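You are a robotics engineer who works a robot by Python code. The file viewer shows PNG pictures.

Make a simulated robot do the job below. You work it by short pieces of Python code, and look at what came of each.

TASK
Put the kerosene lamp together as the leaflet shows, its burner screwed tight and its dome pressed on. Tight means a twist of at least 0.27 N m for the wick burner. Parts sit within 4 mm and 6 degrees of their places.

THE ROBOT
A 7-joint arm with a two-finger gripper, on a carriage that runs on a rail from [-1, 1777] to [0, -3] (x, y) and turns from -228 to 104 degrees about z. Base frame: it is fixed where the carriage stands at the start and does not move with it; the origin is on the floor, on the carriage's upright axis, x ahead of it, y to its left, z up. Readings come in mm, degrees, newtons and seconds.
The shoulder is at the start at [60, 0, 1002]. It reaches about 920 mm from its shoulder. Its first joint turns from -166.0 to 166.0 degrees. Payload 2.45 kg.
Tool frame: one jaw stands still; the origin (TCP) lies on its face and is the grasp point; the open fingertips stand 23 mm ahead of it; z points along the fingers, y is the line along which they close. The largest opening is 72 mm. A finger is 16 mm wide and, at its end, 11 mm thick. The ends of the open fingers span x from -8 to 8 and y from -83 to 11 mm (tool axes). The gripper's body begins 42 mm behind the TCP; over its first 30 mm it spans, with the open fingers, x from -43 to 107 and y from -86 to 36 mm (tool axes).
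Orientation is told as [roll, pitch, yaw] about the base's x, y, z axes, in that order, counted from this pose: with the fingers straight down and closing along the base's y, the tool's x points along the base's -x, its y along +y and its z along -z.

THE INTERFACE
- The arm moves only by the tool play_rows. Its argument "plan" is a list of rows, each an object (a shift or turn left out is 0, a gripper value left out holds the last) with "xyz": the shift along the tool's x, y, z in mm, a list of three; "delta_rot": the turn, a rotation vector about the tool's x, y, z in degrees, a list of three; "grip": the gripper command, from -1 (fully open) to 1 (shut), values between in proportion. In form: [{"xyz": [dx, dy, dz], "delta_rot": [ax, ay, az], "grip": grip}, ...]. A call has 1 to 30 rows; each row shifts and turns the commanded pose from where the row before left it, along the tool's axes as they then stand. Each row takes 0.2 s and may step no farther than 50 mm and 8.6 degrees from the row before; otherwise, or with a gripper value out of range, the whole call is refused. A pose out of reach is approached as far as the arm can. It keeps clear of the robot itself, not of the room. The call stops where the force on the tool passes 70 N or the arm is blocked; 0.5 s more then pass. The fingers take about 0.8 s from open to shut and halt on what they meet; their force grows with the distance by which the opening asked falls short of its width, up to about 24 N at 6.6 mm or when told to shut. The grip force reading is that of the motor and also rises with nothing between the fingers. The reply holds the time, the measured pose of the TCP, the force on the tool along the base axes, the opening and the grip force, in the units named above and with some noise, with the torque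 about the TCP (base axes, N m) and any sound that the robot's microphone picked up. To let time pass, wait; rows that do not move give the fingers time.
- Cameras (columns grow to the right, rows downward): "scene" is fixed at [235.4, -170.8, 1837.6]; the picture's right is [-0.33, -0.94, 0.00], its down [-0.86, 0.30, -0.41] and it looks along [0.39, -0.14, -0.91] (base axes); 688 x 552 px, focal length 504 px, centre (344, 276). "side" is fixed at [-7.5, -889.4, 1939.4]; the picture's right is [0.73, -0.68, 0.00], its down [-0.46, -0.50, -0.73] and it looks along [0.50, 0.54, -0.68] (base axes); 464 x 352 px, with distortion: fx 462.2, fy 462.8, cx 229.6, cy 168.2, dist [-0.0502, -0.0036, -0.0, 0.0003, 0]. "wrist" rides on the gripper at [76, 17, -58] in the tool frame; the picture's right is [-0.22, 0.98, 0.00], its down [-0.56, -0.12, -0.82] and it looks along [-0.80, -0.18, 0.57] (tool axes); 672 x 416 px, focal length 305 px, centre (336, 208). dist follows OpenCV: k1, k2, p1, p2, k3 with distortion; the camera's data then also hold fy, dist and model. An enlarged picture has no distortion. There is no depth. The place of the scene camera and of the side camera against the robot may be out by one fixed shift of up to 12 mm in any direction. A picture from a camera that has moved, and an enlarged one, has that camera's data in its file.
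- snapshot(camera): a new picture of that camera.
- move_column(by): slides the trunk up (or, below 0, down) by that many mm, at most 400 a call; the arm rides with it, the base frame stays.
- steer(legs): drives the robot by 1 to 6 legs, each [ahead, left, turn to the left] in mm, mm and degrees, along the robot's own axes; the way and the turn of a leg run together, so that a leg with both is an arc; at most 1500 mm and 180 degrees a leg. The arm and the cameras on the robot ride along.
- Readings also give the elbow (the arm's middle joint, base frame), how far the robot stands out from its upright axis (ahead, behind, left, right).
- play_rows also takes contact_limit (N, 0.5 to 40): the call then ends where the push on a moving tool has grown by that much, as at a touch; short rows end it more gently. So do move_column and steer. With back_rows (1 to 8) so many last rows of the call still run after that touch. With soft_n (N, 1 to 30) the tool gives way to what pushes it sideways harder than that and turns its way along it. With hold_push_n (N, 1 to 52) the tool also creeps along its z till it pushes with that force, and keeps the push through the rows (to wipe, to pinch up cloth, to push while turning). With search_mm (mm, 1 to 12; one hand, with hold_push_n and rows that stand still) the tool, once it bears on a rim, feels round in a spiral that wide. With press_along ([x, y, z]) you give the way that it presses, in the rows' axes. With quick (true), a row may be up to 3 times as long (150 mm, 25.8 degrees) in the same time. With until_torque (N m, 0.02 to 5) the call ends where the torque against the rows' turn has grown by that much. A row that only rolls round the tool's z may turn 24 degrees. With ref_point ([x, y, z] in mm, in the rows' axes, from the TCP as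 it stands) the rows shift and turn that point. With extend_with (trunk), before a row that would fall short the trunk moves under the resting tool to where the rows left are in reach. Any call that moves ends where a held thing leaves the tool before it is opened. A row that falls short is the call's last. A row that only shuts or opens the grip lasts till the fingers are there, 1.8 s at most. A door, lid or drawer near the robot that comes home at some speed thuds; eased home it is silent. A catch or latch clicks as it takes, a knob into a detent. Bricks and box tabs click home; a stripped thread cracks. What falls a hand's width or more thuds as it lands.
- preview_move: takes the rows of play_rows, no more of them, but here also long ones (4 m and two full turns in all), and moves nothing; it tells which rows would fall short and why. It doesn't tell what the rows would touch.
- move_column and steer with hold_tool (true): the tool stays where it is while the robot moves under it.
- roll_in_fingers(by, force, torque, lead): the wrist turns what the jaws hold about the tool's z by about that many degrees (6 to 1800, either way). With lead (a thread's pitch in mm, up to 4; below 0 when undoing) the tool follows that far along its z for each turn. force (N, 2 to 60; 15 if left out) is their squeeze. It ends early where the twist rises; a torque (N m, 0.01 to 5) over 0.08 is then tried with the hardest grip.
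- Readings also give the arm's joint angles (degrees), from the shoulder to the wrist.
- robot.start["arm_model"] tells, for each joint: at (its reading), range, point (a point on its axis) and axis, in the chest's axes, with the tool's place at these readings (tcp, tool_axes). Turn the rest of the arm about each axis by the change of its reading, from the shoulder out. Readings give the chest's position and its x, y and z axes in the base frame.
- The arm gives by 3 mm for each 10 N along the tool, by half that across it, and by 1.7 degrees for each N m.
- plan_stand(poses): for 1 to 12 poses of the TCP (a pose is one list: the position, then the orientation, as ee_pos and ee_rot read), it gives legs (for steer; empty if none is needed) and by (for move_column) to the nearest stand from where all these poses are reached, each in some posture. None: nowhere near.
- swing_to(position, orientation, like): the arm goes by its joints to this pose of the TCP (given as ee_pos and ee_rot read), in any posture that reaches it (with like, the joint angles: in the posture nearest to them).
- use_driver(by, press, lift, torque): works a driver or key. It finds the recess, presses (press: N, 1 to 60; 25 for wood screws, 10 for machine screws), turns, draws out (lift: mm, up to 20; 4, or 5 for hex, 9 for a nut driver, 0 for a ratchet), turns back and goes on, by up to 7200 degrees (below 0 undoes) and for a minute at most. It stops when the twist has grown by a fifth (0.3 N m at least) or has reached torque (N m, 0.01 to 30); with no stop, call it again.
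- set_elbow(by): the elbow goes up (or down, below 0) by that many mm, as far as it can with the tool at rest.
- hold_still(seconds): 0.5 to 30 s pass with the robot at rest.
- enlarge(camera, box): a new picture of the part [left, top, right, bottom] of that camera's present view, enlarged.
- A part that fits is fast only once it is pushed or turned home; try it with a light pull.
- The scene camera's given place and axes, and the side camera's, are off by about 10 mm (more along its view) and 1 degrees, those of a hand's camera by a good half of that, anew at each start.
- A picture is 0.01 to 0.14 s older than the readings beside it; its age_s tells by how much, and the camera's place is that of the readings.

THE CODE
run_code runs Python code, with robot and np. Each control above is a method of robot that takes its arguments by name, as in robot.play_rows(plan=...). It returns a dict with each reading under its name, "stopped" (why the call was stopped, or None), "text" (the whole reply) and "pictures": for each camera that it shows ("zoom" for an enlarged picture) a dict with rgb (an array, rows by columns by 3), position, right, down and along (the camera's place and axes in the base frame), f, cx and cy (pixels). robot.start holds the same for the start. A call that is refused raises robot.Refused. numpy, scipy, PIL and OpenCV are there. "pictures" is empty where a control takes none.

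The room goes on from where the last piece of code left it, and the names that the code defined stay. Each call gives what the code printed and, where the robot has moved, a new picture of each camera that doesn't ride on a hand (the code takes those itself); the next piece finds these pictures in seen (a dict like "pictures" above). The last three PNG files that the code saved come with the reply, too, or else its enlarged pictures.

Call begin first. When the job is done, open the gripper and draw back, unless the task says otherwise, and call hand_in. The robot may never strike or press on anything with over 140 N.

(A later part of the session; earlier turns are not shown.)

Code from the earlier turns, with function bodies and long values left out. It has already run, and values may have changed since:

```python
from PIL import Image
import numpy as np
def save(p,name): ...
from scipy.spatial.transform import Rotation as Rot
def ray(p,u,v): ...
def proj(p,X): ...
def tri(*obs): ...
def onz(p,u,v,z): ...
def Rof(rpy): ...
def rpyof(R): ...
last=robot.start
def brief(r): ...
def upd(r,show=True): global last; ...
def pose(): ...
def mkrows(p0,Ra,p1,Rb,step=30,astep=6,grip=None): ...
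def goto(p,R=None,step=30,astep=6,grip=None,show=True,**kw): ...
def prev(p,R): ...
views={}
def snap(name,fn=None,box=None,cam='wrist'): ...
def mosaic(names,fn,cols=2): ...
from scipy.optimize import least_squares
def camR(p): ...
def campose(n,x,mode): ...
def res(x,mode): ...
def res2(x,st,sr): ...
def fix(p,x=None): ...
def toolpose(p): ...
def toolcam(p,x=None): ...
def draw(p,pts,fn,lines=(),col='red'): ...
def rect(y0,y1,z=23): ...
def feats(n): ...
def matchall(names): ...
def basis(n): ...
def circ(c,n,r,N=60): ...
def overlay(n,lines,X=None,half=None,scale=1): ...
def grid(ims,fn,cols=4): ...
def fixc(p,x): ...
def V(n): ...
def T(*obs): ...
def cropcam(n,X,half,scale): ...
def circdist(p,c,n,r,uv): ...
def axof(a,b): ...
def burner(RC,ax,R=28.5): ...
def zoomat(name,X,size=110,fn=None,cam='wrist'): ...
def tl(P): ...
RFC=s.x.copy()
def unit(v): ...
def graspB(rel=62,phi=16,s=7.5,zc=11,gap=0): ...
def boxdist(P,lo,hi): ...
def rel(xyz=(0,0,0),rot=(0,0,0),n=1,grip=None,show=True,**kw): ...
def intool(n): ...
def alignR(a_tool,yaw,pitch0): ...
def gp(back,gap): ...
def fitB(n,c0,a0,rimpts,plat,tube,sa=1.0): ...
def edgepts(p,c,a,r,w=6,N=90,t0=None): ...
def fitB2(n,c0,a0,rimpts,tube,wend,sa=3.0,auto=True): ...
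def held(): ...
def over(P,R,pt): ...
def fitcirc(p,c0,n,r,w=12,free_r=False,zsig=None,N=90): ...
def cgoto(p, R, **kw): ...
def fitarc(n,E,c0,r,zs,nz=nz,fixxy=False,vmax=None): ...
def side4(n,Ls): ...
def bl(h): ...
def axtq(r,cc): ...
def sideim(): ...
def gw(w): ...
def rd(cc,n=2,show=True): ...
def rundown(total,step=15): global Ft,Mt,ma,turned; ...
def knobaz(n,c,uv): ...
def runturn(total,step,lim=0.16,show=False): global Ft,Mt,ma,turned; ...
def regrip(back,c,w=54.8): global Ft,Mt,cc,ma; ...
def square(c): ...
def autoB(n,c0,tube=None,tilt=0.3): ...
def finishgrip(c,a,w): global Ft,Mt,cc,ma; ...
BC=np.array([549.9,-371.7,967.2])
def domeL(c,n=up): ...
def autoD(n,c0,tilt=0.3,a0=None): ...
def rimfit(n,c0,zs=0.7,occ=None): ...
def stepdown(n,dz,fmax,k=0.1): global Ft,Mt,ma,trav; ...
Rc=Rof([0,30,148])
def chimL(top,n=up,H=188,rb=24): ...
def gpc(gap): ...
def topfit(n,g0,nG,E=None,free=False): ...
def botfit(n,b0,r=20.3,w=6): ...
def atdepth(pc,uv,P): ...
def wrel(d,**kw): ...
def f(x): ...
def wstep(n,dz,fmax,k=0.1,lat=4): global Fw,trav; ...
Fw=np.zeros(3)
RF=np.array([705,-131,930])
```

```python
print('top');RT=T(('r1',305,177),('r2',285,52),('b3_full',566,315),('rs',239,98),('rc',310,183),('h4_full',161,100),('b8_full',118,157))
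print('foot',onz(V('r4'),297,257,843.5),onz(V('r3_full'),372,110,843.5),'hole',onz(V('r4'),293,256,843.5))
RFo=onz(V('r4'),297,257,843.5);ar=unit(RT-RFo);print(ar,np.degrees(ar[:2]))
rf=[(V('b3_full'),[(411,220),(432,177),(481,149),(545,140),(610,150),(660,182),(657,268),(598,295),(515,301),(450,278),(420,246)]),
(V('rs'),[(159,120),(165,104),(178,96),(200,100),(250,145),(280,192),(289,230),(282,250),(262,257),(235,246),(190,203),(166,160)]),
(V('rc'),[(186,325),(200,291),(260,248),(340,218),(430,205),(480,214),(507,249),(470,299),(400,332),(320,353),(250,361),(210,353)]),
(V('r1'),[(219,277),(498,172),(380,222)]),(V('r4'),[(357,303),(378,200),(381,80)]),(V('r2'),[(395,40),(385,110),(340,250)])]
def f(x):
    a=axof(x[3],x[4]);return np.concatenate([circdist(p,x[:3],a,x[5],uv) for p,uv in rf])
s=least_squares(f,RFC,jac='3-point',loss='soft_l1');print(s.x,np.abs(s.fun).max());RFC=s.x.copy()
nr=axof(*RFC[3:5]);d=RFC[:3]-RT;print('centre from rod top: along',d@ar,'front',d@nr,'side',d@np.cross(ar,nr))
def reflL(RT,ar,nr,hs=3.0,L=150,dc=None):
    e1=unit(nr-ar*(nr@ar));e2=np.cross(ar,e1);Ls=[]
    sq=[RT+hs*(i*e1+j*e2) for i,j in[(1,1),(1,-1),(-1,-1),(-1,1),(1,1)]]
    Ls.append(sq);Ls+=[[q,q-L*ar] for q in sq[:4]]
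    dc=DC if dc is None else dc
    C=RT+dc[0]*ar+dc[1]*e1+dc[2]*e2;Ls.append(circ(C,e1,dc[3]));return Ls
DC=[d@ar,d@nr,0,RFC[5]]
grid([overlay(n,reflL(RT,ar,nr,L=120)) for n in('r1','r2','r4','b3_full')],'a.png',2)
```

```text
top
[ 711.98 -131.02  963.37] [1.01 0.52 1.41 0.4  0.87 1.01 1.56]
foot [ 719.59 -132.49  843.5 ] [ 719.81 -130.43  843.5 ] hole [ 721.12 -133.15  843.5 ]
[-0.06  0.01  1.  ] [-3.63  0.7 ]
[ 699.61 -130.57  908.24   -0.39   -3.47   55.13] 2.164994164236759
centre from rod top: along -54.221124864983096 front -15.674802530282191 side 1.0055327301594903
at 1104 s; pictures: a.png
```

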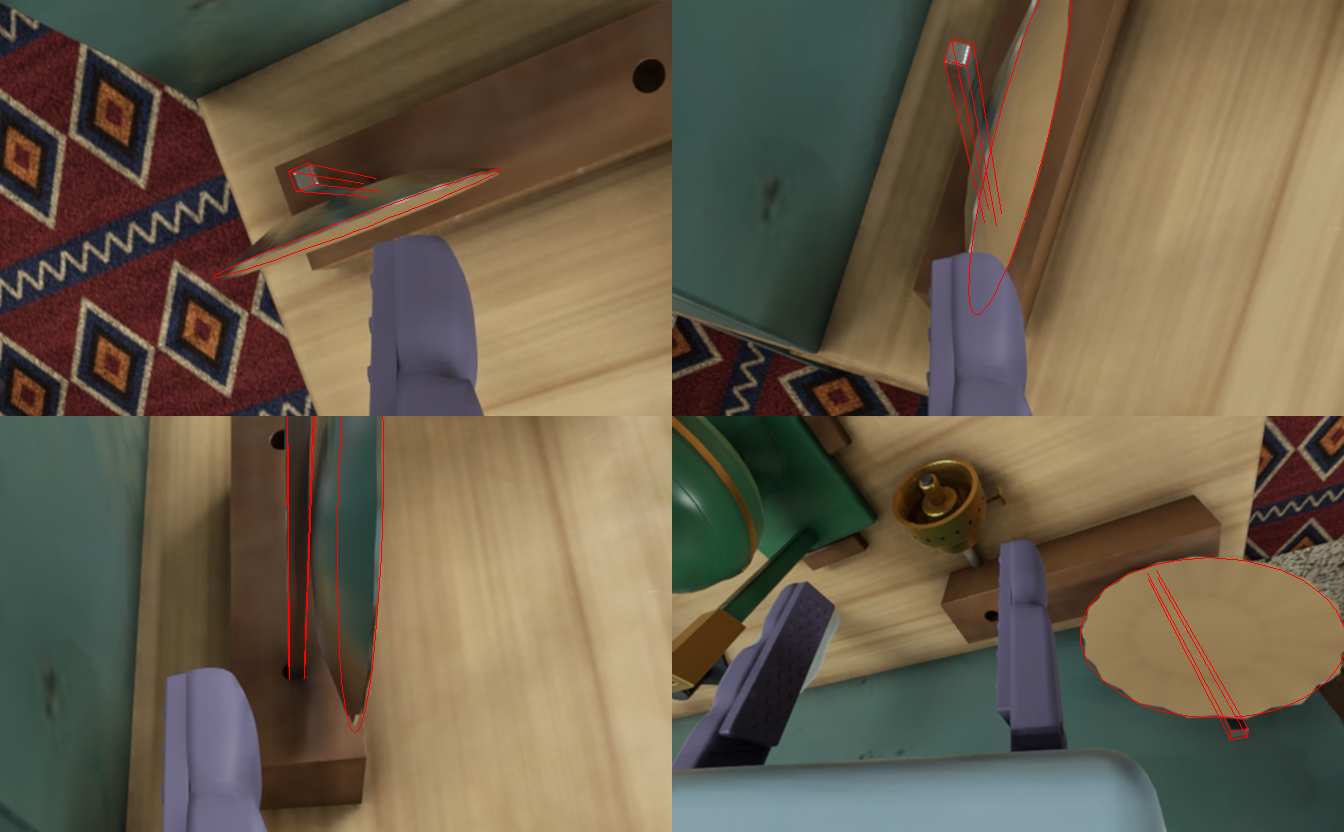

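```python
goto([670,-40,1040],[0,60,115],astep=4);print(last['joint angles'])
goto([650,-130,1080],[0,42,170],astep=4);print(last['joint angles'])
goto([620,-130,1080],[0,0,-135],astep=4);print(last['joint angles'])
goto([680,-100,1040],[0,0,-90],astep=4,grip=gw(22));print(last['joint angles'])
goto([712,-60,1000],[0,0,-90]);upd(robot.hold_still(seconds=0.5),False)
snap('r5');Image.fromarray(overlay('r5',reflL(RT,ar,nr,L=120))).save('a.png')
```

```text
t 1105.9 pos [669.5, -40.2, 1039.6] rot [0.0, 59.9, 115.0] F [0.0, 1.6, -1.1] M [-0.02, 0.03, -0.02] w 72.0 gf 0.0 stop None
[-26.8, 48.0, -25.0, 94.9, 128.5, -51.7, 141.5]
t 1109.3 pos [649.6, -130.3, 1080.2] rot [0.2, 42.3, 169.9] F [0.2, -0.7, 0.2] M [0.01, -0.01, 0.01] w 72.0 gf 0.1 stop None
[16.7, 30.1, 4.9, 107.9, 43.3, -0.6, 133.5]
t 1113.1 pos [620.6, -129.5, 1078.7] rot [-0.2, 0.2, -134.8] F [-0.5, -0.1, -0.1] M [-0.02, 0.02, 0.0] w 72.0 gf 0.0 stop None
[7.4, 38.1, -9.5, 83.5, -11.9, 69.3, 97.2]
t 1115.8 pos [677.8, -101.8, 1040.4] rot [-0.4, -0.2, -90.3] F [0.5, 0.4, 0.6] M [-0.01, -0.03, 0.01] w 21.5 gf 0.2 stop None
[9.7, 47.6, 0.7, 71.2, -20.9, 72.5, 61.3]
t 1116.9 pos [714.3, -58.0, 1001.9] rot [0.1, 0.1, -89.8] F [0.0, 0.5, 0.3] M [0.02, -0.01, -0.02] w 21.5 gf 0.0 stop None
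at 1117 s; pictures: scene, side, a.png
```

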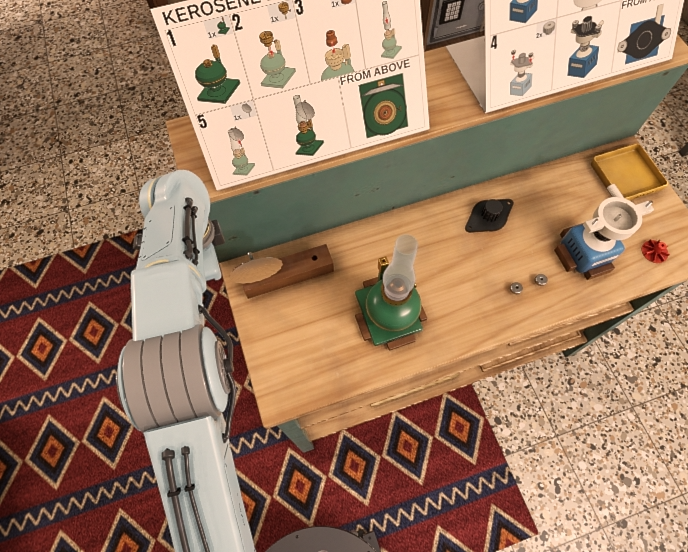

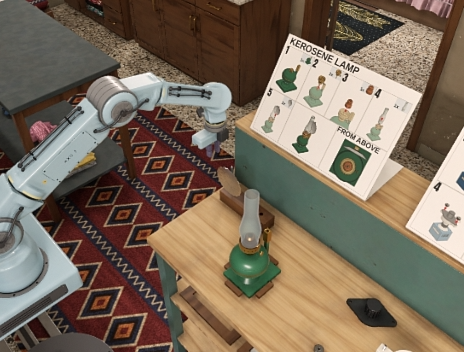

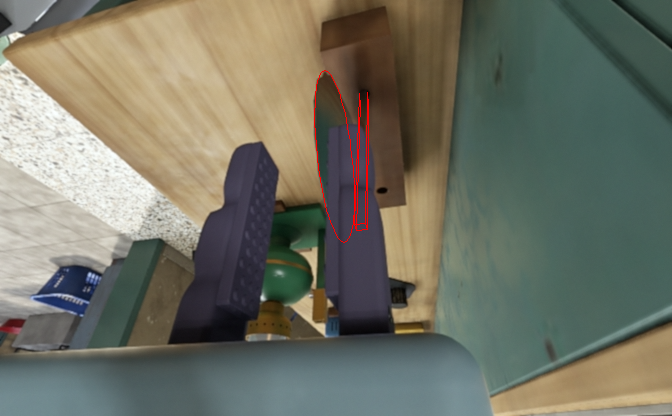

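```python
Rv=Rof([0,0,-90])
goto([710,-91,985],Rv)
r=goto([710,-91,946],Rv,contact_limit=2,step=8);upd(robot.hold_still(seconds=0.5),False)
snap('r6')
HR=np.array([720.3,-132,946])
if not r['stopped']:
  for k in range(3):
    t,R=pose()
    r=rel([0,0,0],[0,0,-32],n=12,ref_point=list(map(float,R.T@(HR-t))),contact_limit=4)
    if r['stopped']: break
upd(robot.hold_still(seconds=0.5),False);snap('r7');mosaic(['r6','r7'],'a.png')
zoomat('rs',[715,-131,915],85,'b.png',cam='side')
```

```text
t 1118.2 pos [708.5, -93.0, 985.0] rot [-0.2, -0.3, -90.1] F [0.3, -0.6, 0.4] M [-0.02, 0.0, -0.01] w 21.5 gf 0.1 stop None
t 1120.2 pos [710.1, -92.2, 944.9] rot [0.1, 0.2, -89.8] F [0.6, 0.6, 0.2] M [-0.01, -0.01, 0.0] w 21.5 gf 0.0 stop None
t 1123.6 pos [691.3, -101.3, 944.4] rot [0.1, -0.2, -57.8] F [0.4, 0.1, 0.3] M [0.01, 0.0, 0.04] w 21.5 gf 0.0 stop None
t 1126.5 pos [679.2, -123.2, 945.0] rot [0.3, -0.2, -25.9] F [0.4, 0.1, 0.4] M [0.0, 0.03, 0.01] w 21.5 gf 0.1 stop None
t 1129.4 pos [680.2, -146.3, 943.7] rot [0.3, -0.4, 6.2] F [0.5, 0.6, 0.1] M [0.04, 0.02, 0.04] w 21.5 gf 0.0 stop None
at 1130 s; pictures: scene, side, a.png, b.png
```

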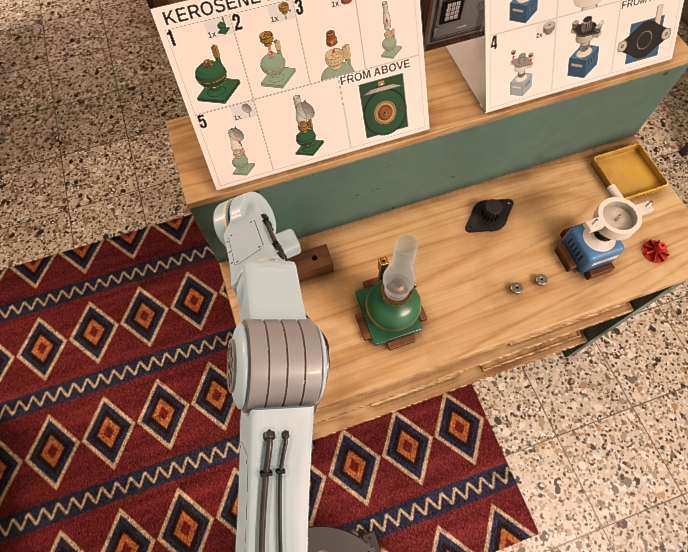

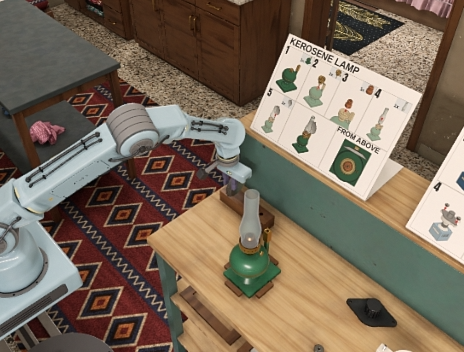

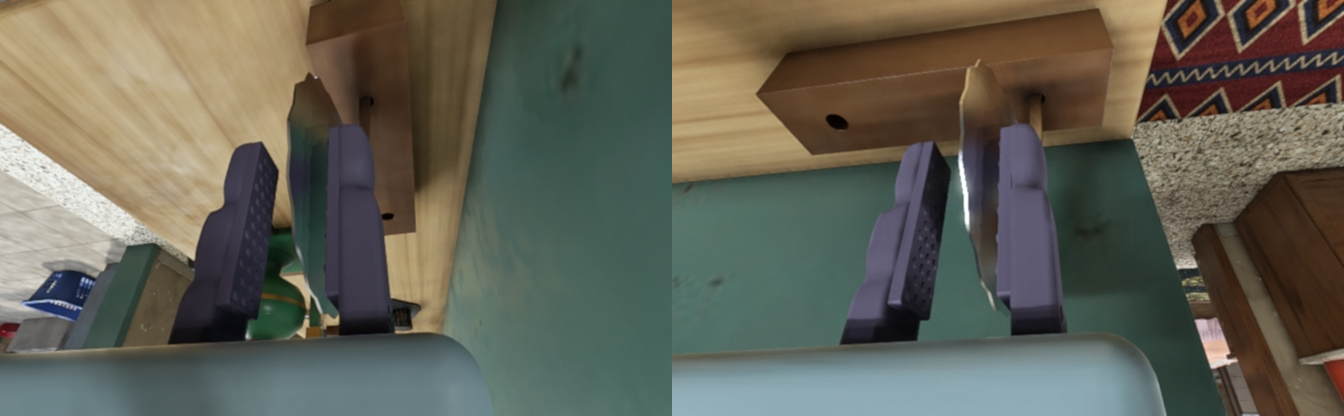

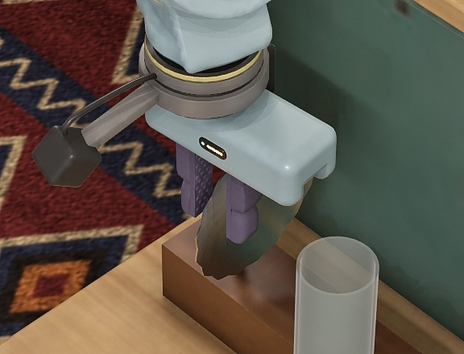

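```python
rel([0,2.5,0]);wrel([0,0,60],n=6,contact_limit=2)
goto([690,-125,1030],[0,0,-45],astep=5)
goto([735,-80,1000],[0,0,-88],astep=5,grip=gw(40));upd(robot.hold_still(seconds=0.5),False)
snap('r8');zoomat('r8t',[720,-139,945],200)
goto([738,-125,1010],[0,0,-88]);upd(robot.hold_still(seconds=0.5),False)
snap('r9');zoomat('r9t',[720,-139,945],200)
mosaic(['r8','r8t','r9','r9t'],'a.png')
zoomat('rs',[715,-131,915],85,'b.png',cam='side')
```

```text
t 1130.6 pos [681.1, -143.2, 945.3] rot [0.3, -0.4, 6.2] F [-0.7, -0.2, -0.8] M [0.0, 0.05, 0.0] w 21.5 gf 0.0 stop None
t 1133.5 pos [680.5, -141.6, 1005.8] rot [0.3, -0.4, 6.2] F [0.4, 0.1, -0.1] M [-0.01, 0.03, 0.03] w 21.5 gf 0.0 stop None
t 1136.1 pos [690.1, -126.6, 1029.4] rot [-0.2, -0.1, -45.0] F [0.1, 0.4, 0.0] M [0.0, -0.01, -0.02] w 21.5 gf 0.0 stop None
t 1138.3 pos [735.6, -79.1, 1001.1] rot [0.1, 0.0, -87.8] F [-0.2, -0.5, -0.7] M [0.01, -0.02, 0.0] w 39.4 gf 0.1 stop None
t 1139.6 pos [736.8, -125.5, 1009.5] rot [0.1, 0.0, -88.2] F [0.3, -0.2, -0.2] M [-0.05, 0.02, 0.03] w 39.4 gf 0.1 stop None
at 1140 s; pictures: scene, side, a.png, b.png
```

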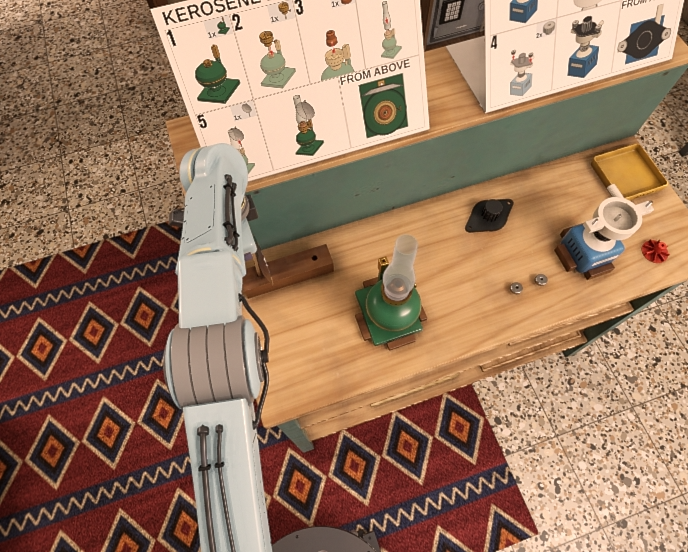

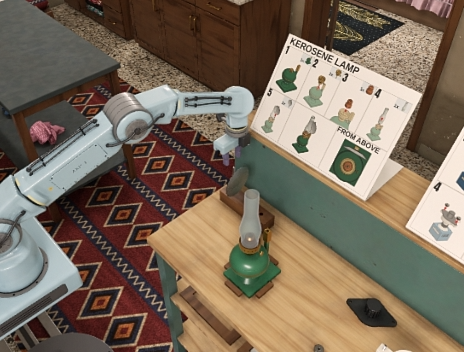

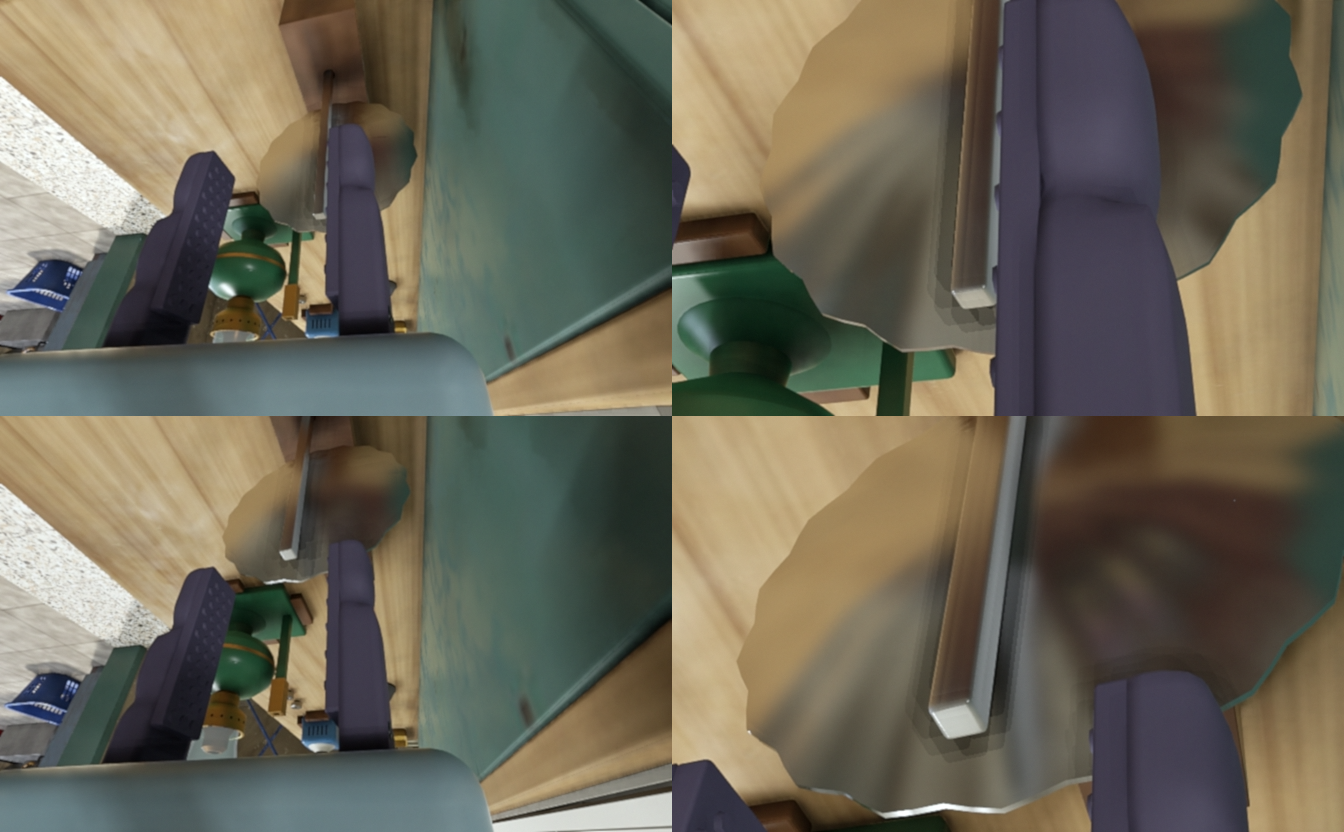

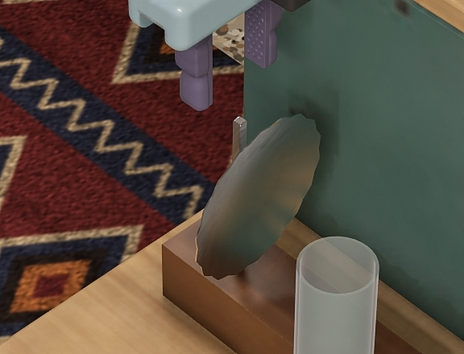

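```python
def frame(x):
    ar=unit([np.radians(x[3]),np.radians(x[4]),1]);n=np.array([np.cos(np.radians(x[5])),np.sin(np.radians(x[5])),0]);e1=unit(n-ar*(n@ar));return x[:3],ar,e1,np.cross(ar,e1)
DC=[-54.2,-15.7,0,55.1]
rimo=[('r9t',[(65,245),(75,315),(123,369),(211,402),(333,396),(78,171),(127,107)]),('r8t',[(90,180),(103,110),(140,50),(130,307),(232,351),(630,96),(604,180),(538,263),(101,255)]),('r9',[(222,122),(410,75),(398,43),(378,33)]),('rs',[(196,260),(205,275),(320,137),(299,114),(270,127),(225,173)])]
def f(x):
    P,a,e1,e2=frame(x);C=P+DC[0]*a+DC[1]*e1;out=[]
    for n,E in rimo: out.append(circdist(V(n),C,e1,DC[3],E)/0.8)
    for n,uv,sg in[('r9t',(286.5,304),6),('r8t',(301.5,298),6),('rs',(240,121),4)]: out.append((proj(V(n),P)-uv)/sg)
    Fo=P+a*(843.5-P[2])/a[2];out.append((proj(V('r8'),Fo)-(329,74))/2);out.append([(P[2]-963.4)/0.7])
    return np.concatenate(out)
s=least_squares(f,[720,-139,963.4,0,-3.5,92],jac='3-point',loss='soft_l1');print(s.x,s.fun)
RT,ar,e1,e2=frame(s.x);xr=s.x
grid([overlay(n,reflL(RT,ar,e1,L=120)) for n in('r8','r8t','r9','r9t')],'a.png',2)
```

```text
[ 714.6  -138.94  964.79   -2.09   -3.43   94.23] [ 0.24 -0.4  -0.62 -0.96 -0.37 -1.37 -0.19  0.35 -0.37  0.07 -2.    0.34 -0.79 -0.2   0.2  -0.46  0.12  0.14 -0.1   0.61 -0.86 -0.81 -0.46  0.59 -0.69 -0.49
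 -0.18  1.47 -0.02  1.98  0.02 -0.29 -0.33  1.08  1.99]
at 1140 s; pictures: a.png
```

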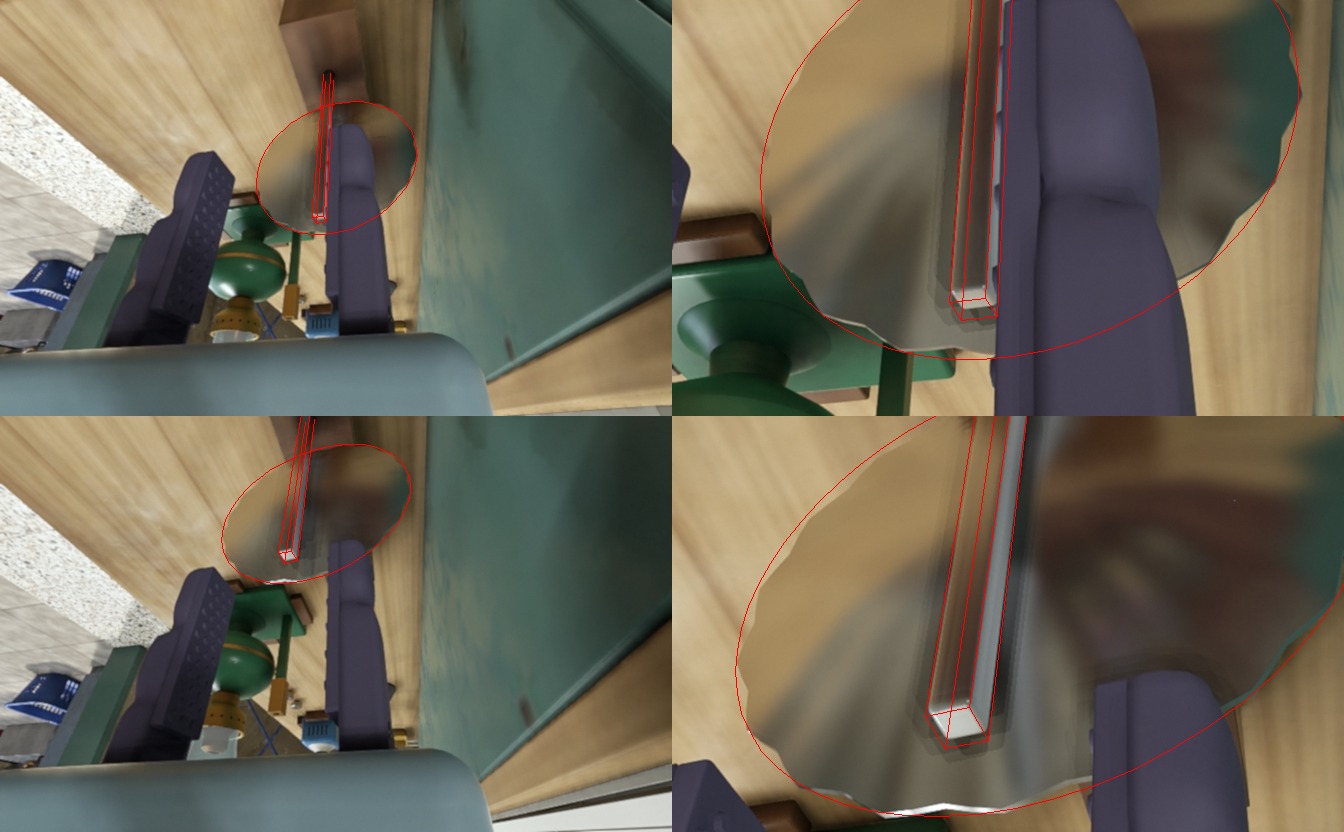

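```python
RT=RT-[0,0,0.6]
Rr=np.stack([e1,np.cross(-ar,e1),-ar],1)
lean=2.0
Rr=Rr@Rot.from_rotvec([0,lean,0],degrees=True).as_matrix()
print(rpyof(Rr),Rr.T@(-ar))
def gpr(gap,back): return RT-Rr@np.array([-4,-3-gap,1+back])
goto(gpr(8,35),Rr,grip=gw(22))
goto(gpr(8,0),Rr,contact_limit=2,step=7);upd(robot.hold_still(seconds=0.5),False)
snap('r10');snap('r10t',box=[220,120,380,260])
def toolrefl(n):
    t,R=toolpose(views[n]);return R.T@(RT-t),R.T@ar,R.T@e1
print(toolrefl('r10'))
grid([draw(toolcam(views[n]),[],None,reflL(*toolrefl(n),L=120)) for n in('r10','r10t')]+[views['r10']['rgb'],views['r10t']['rgb']],'a.png',2)
```

```text
[  2.34   5.26 -85.56] [-0.03 -0.    1.  ]
t 1140.9 pos [725.7, -139.1, 997.7] rot [2.4, 5.5, -85.4] F [1.1, 0.1, -0.7] M [0.0, 0.05, -0.05] w 21.7 gf 0.1 stop None
t 1142.6 pos [724.6, -132.7, 968.4] rot [2.3, 5.0, -85.5] F [0.4, -0.6, 0.0] M [0.0, 0.01, 0.02] w 21.7 gf 0.1 stop None
(array([-5.78, -8.41,  2.4 ]), array([ 0.03, -0.  , -1.  ]), array([1.  , 0.  , 0.03]))
at 1143 s; pictures: scene, side, a.png
```

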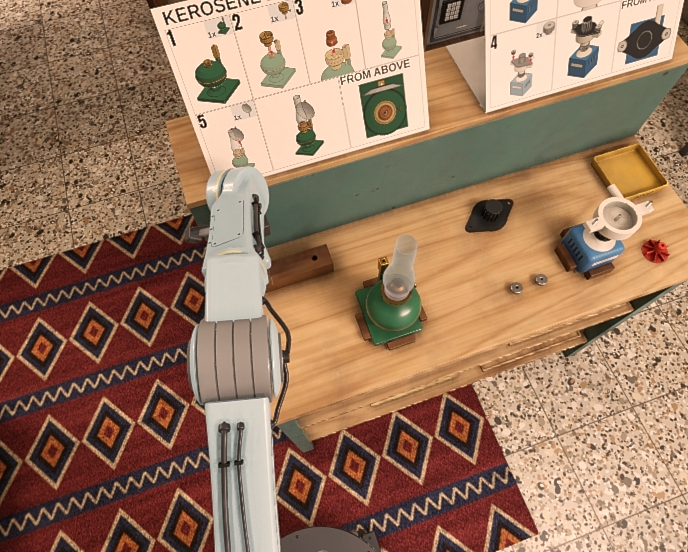

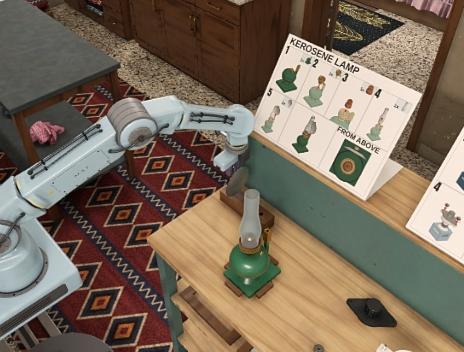

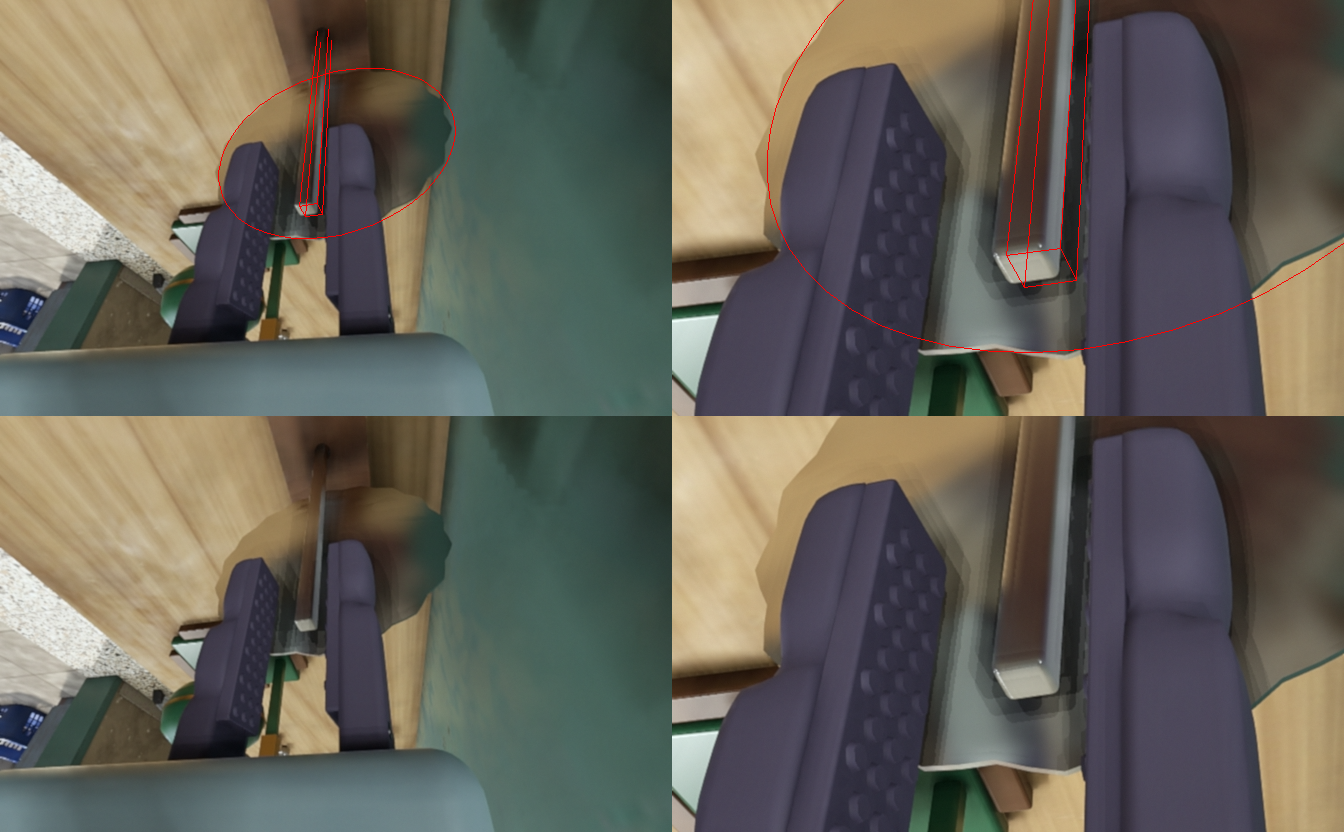

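```python
rel([-1.5,-5.8,1.4],n=3,contact_limit=2)
rel(grip=gw(11));rel(grip=1);r=upd(robot.hold_still(seconds=1));print(r['mean force'])
snap('r11')
for i in range(5):
    r=wrel(ar*10,n=3,contact_limit=4)
    if r['stopped']: break
r=upd(robot.hold_still(seconds=1));print(r['mean force'])
snap('r12');mosaic(['r11','r12'],'a.png')
zoomat('rs',[715,-131,925],100,'b.png',cam='side')
```

```text
t 1144.0 pos [719.1, -133.9, 965.2] rot [2.3, 5.0, -85.6] F [-0.3, 0.0, -0.2] M [-0.03, -0.03, 0.03] w 21.7 gf 0.0 stop None
t 1144.6 pos [719.2, -133.8, 965.2] rot [2.3, 5.0, -85.6] F [-0.1, 1.3, 0.1] M [0.01, -0.02, -0.03] w 10.4 gf 0.1 stop None
t 1145.2 pos [718.9, -133.9, 965.1] rot [2.0, 5.0, -85.5] F [0.2, 0.2, 1.0] M [-0.01, 0.11, -0.01] w 5.9 gf 23.3 stop None
t 1146.2 pos [718.9, -133.9, 965.1] rot [1.8, 5.0, -85.5] F [-0.8, -0.2, 0.4] M [0.0, 0.12, 0.01] w 5.9 gf 23.6 stop None
[-0.6, -0.23, -0.13]
t 1147.3 pos [717.7, -133.7, 976.0] rot [2.0, 4.9, -85.5] F [-0.9, -0.5, -0.1] M [0.02, 0.2, 0.04] w 5.9 gf 23.9 stop None
t 1148.3 pos [718.7, -134.2, 985.2] rot [1.8, 5.0, -85.5] F [-1.5, -0.4, -0.9] M [0.01, 0.15, 0.0] w 5.9 gf 23.3 stop None
t 1149.4 pos [717.4, -135.9, 995.8] rot [2.1, 5.2, -85.5] F [-0.7, 0.3, -1.0] M [0.06, 0.01, 0.01] w 5.9 gf 23.7 stop None
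t 1150.3 pos [718.1, -136.0, 1005.7] rot [2.0, 5.0, -85.5] F [-1.0, 0.0, -0.1] M [0.01, 0.11, 0.01] w 5.9 gf 23.4 stop None
t 1151.4 pos [717.8, -138.5, 1016.0] rot [2.2, 5.2, -85.5] F [0.1, 0.3, -1.4] M [0.01, 0.02, -0.02] w 5.9 gf 23.3 stop None
t 1152.4 pos [717.8, -138.3, 1015.9] rot [2.2, 5.2, -85.5] F [-1.1, 0.0, -0.7] M [0.01, 0.02, 0.0] w 5.9 gf 23.4 stop None
[0.16, -0.05, -0.81]
at 1152 s; pictures: scene, side, a.png, b.png
```

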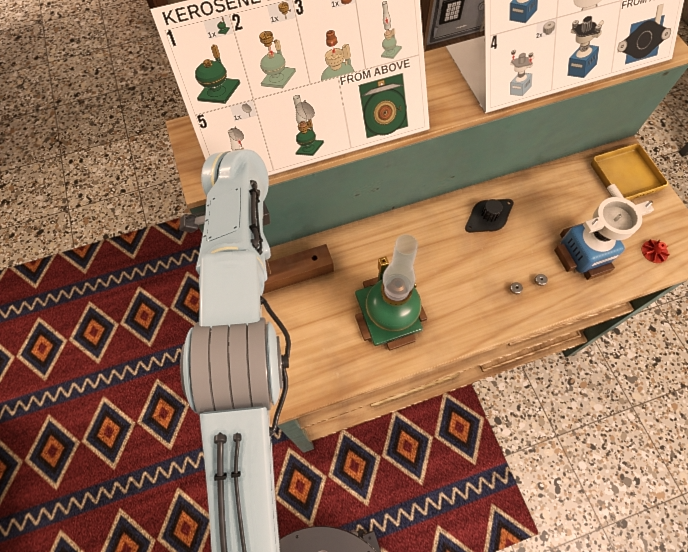

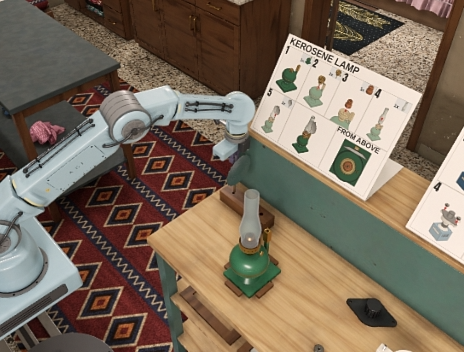

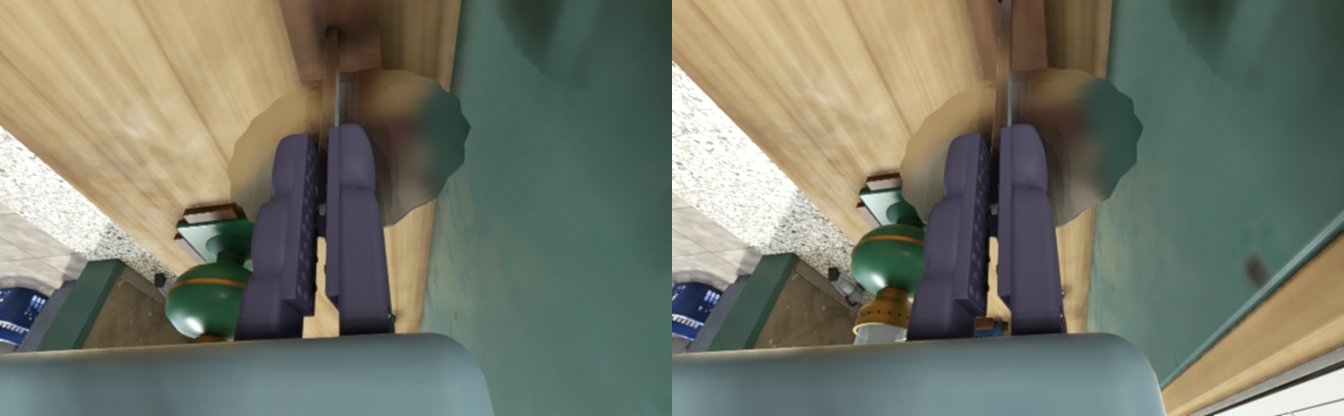

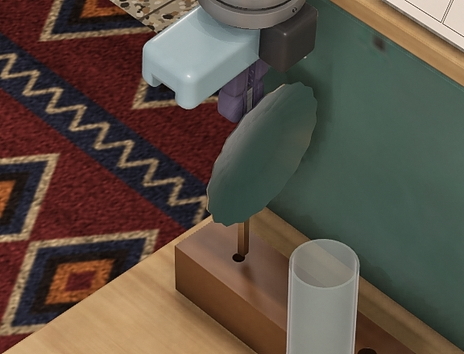

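```python
t,R=pose()
goto(t+[-10,0,20],R,step=10)
goto([655,-180,1040],[0,2,-90],step=15,astep=3)
if last['grip_width']>3 and not last['stopped']: goto([650,-215,1045],[0,2,-180],step=15,astep=4)
upd(robot.hold_still(seconds=0.5),False);print(last['joint angles'])
snap('r13',box=[200,0,490,250]);snap('r13t',box=[275,0,387,69]);mosaic(['r13','r13t'],'a.png')
t,R=pose()
zoomat('rs13',t-[0,0,100],130,'b.png',cam='side');zoomat('rc13',t-[0,0,120],130,'c.png',cam='scene')
```

```text
t 1153.4 pos [706.1, -139.2, 1035.9] rot [2.2, 5.2, -85.5] F [0.7, 0.0, -0.1] M [0.01, -0.01, 0.02] w 5.9 gf 23.7 stop None
t 1154.9 pos [656.2, -177.1, 1041.6] rot [-0.1, 1.9, -90.0] F [0.7, -0.1, -1.0] M [0.02, 0.0, 0.02] w 5.9 gf 23.4 stop None
t 1159.9 pos [650.5, -214.7, 1044.0] rot [0.1, 2.1, 179.7] F [0.2, 0.4, -0.1] M [-0.01, -0.01, -0.02] w 5.9 gf 23.6 stop None
[10.9, 47.5, -17.6, 73.0, -3.4, 70.2, 130.2]
at 1160 s; pictures: scene, side, a.png, b.png, c.png
```

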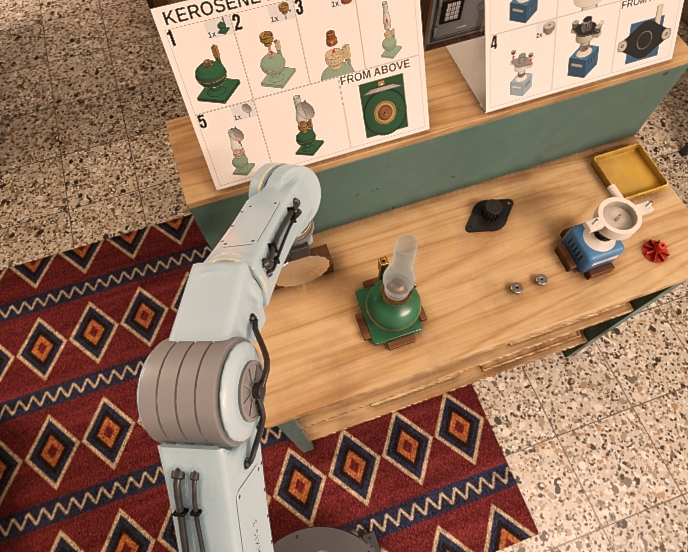

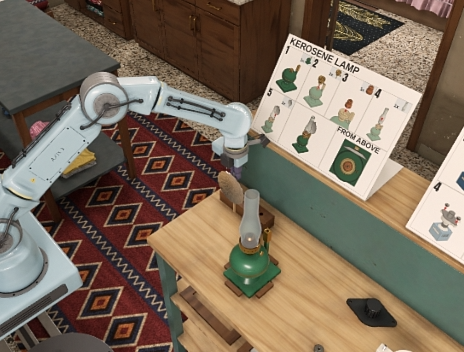

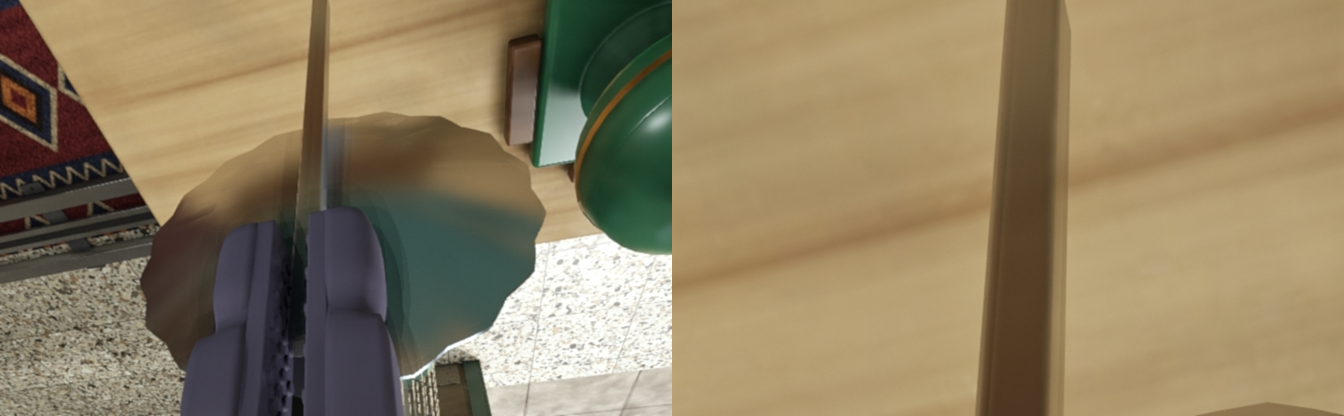

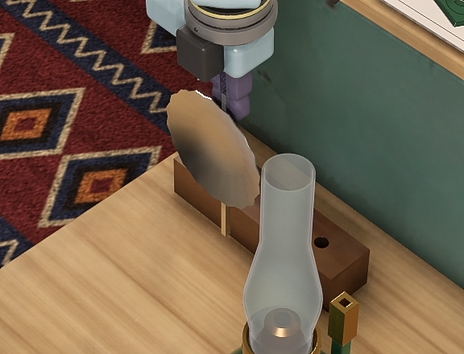

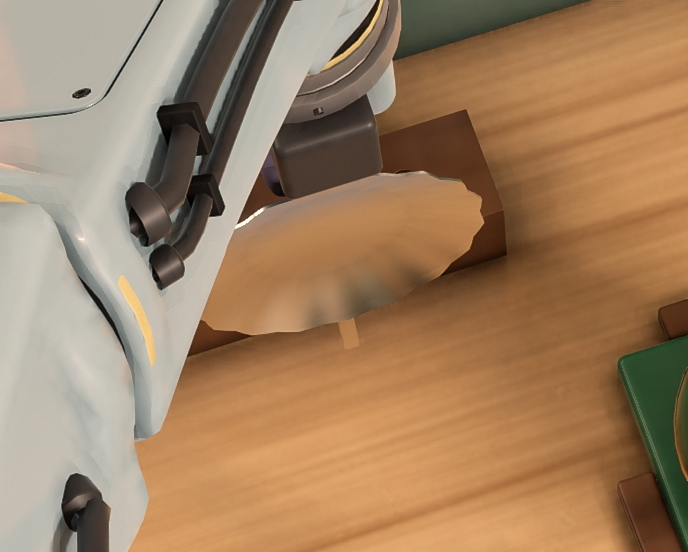

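```python
def tframe(x):
    a=unit([np.radians(x[3]),np.radians(x[4]),-1]);n=np.array([np.cos(np.radians(x[5])),np.sin(np.radians(x[5])),0]);b1=unit(n-a*(n@a));return x[:3],a,b1,np.cross(a,b1)
def linedist(p,A,B,uv):
    a,b=proj(p,A),proj(p,B);d=unit(b-a);uv=np.array(uv,float)-a;return uv[:,0]*d[1]-uv[:,1]*d[0]
pw,pt=toolcam(views['r13']),toolcam(views['r13t']);qs,qc=intool('rs13'),intool('rc13')
rimE=[(140,288),(153,238),(189,190),(243,150),(308,122),(380,112),(443,115),(492,133),(529,167),(546,214),(533,273),(146,328)]
def f(x):
    P,a,b1,b2=tframe(x);L=x[6];C=P+DC[0]*a+DC[1]*b1;Tp=P-L*a
    out=[circdist(pw,C,b1,DC[3],rimE)/0.5]
    for (i,j),E in[((1,1),[(333,0),(305,416)]),((1,-1),[(387,0),(376,416)]),((-1,-1),[(398,27),(392,416)])]:
        o=2.8*(i*b1+j*b2);out.append(linedist(pt,P+o,Tp+o,E)/2.5)
    out.append((proj(pt,Tp+2.8*(-b1-b2))-(398,27))/3)
    out.append((proj(qs,Tp)-(225.5,234.5))/3);out.append((proj(qc,Tp-3*b1)-(351,347))/4)
    out.append((P-[-4,-3,1])/[1,0.4,1]);out.append([x[5]/1.0])
    return np.concatenate(out)
s=least_squares(f,[-4,-3,1,2,0,0,163],jac='3-point',loss='soft_l1');print(s.x,s.fun,np.sqrt(np.diag(np.linalg.inv(s.jac.T@s.jac))))
Pt,at,b1,b2=tframe(s.x);LR=s.x[6];TIP=Pt-LR*at;print(TIP)
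Ls=reflL(Pt,at,b1,L=LR)
grid([draw(pw,[],None,Ls),draw(pt,[],None,Ls)],'a.png',2)
print('tip from fixed cams',tri((V('rs13'),225.5,234.5),(V('rc13'),350,343)),pose()[0]+pose()[1]@TIP)
sk=robot.enlarge(camera='side',box=[235,190,313,250])['pictures']['zoom'];sk['tcp']=pose();views['sks']=sk
sk=robot.enlarge(camera='scene',box=[340,220,455,312])['pictures']['zoom'];sk['tcp']=pose();views['skc']=sk
save(views['sks'],'b.png');save(views['skc'],'c.png')
```

```text
[ -3.91  -2.65   0.86   2.38  -0.27   0.41 167.17] [ 0.1   0.13 -0.01 -0.26 -0.81  0.31 -0.67 -0.56  0.31  0.21 -0.41 -1.36  0.39 -0.41 -0.38 -0.5   0.18  0.08  0.15 -0.19  0.34 -0.53  0.36 -0.59  0.09  0.88
 -0.14  0.41] [0.58 0.27 0.51 0.34 0.15 0.29 1.61]
[-10.86  -1.87 167.88]
tip from fixed cams (array([ 645.55, -211.99,  873.58]), array([0.19, 0.19])) [ 646.49 -212.62  875.52]
at 1160 s; pictures: a.png, b.png, c.png
```

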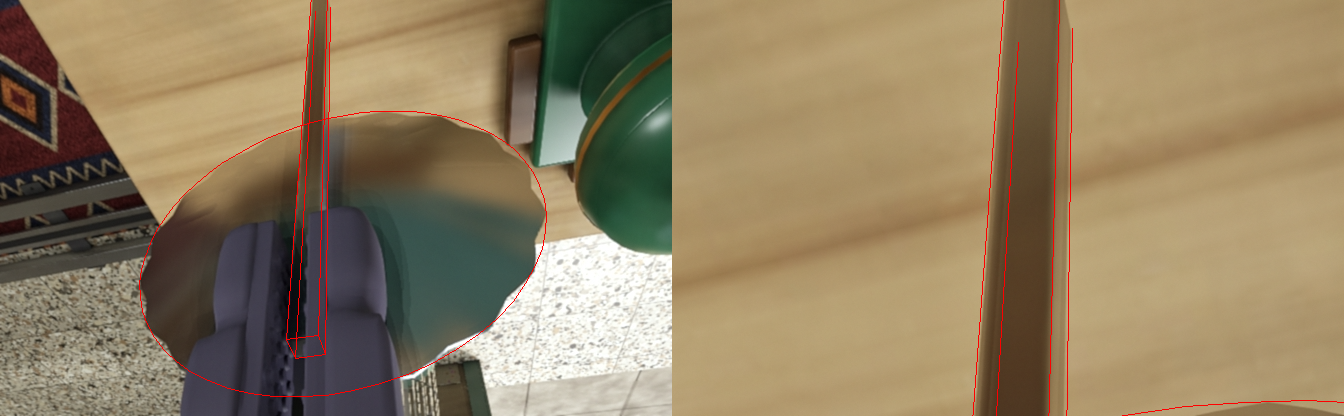

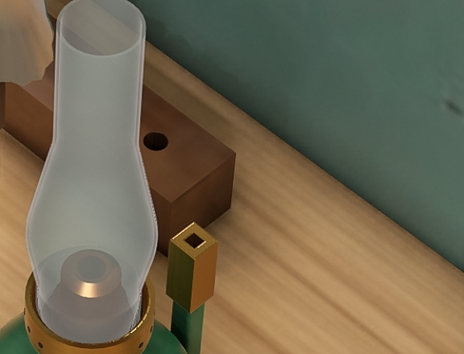

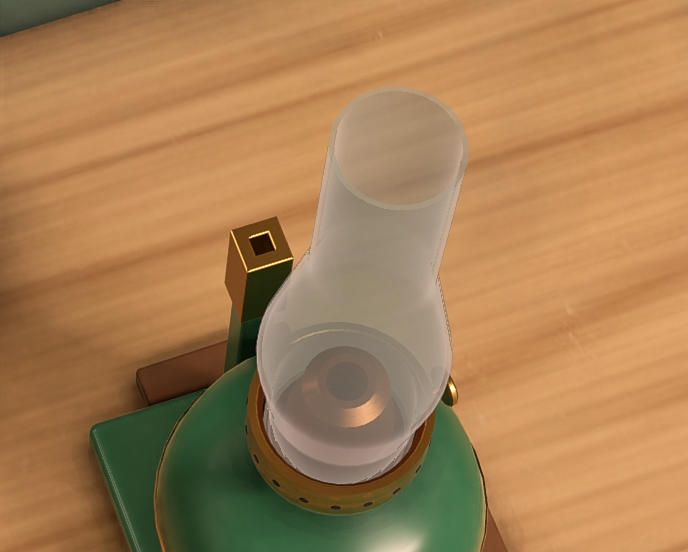

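```python
SK=T(('sks',194.5,240.5),('skc',261.5,243.5));CT=T(('sks',101,26),('skc',398,148));T(('sks',91.5,267.5),('skc',346,381))
cs=[onz(V('skc'),u,v,SK[2]) for u,v in[(231,231),(277,217),(293,257),(247,272)]];print(np.array(cs))
print('socket yaw',np.degrees(np.arctan2(*(cs[0]-cs[3])[1::-1])),np.degrees(np.arctan2(*(cs[0]-cs[1])[1::-1]))-90)
hs=[onz(V('skc'),u,v,SK[2]) for u,v in[(250,237),(269,231),(275,250),(256,256)]];print('hole',np.linalg.norm(hs[0]-hs[1]),np.linalg.norm(hs[1]-hs[2]))
Rp=alignR(-at,-180.3,2.3);print(rpyof(Rp),Rp@b1)
tgt=over(SK+[0,0,12],Rp,TIP);print(tgt)
prev(tgt+[12,0,8],Rp)
goto([638,-250,tgt[2]+8],Rp,step=15)
if not last['stopped']: goto(tgt+[10,0,8],Rp,step=12,contact_limit=3)
if not last['stopped']: goto(tgt,Rp,step=5,contact_limit=2)
upd(robot.hold_still(seconds=0.5),False);print(last['joint angles'])
snap('r14t',box=[275,0,387,69]);snap('r14')
def fixedviews(tag):
    sk=robot.enlarge(camera='side',box=[235,190,313,250])['pictures']['zoom'];sk['tcp']=pose();views['s'+tag]=sk
    sk=robot.enlarge(camera='scene',box=[340,220,455,312])['pictures']['zoom'];sk['tcp']=pose();views['c'+tag]=sk
fixedviews('r14');mosaic(['r14','r14t'],'a.png');save(views['sr14'],'b.png');save(views['cr14'],'c.png')
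```

```text
[ 619.2  -371.89  944.8 ] [0.49 0.49]
[ 550.45 -370.78 1136.57] [0.7 0.7]
[ 551.07 -370.73  982.18] [0.4 0.4]
[[ 626.22 -364.03  944.8 ]
 [ 625.93 -379.92  944.8 ]
 [ 610.74 -379.56  944.8 ]
 [ 610.73 -363.64  944.8 ]]
socket yaw -1.4281972916545822 -1.0488651536499418
hole 6.5825080356188685 7.06401420935506
[ -0.27   2.38 179.69] [ 1.   -0.01  0.  ]
[ 623.06 -374.56 1124.98]
every row is in reach
t 1162.3 pos [637.0, -250.3, 1131.6] rot [-0.2, 2.2, 179.8] F [0.7, 0.7, -0.7] M [-0.03, -0.03, -0.01] w 5.9 gf 23.9 stop None
t 1167.6 pos [632.3, -374.2, 1132.8] rot [-0.5, 2.5, 179.8] F [-0.2, -0.1, -1.4] M [0.02, -0.03, 0.0] w 5.9 gf 23.6 stop None
t 1168.6 pos [624.7, -375.3, 1125.4] rot [0.0, 2.2, 179.4] F [-0.3, -0.1, -0.1] M [-0.01, -0.05, 0.01] w 5.9 gf 23.6 stop None
[27.0, 53.6, -19.5, 45.5, -12.3, 97.3, 109.9]
at 1169 s; pictures: scene, side, a.png, b.png, c.png
```

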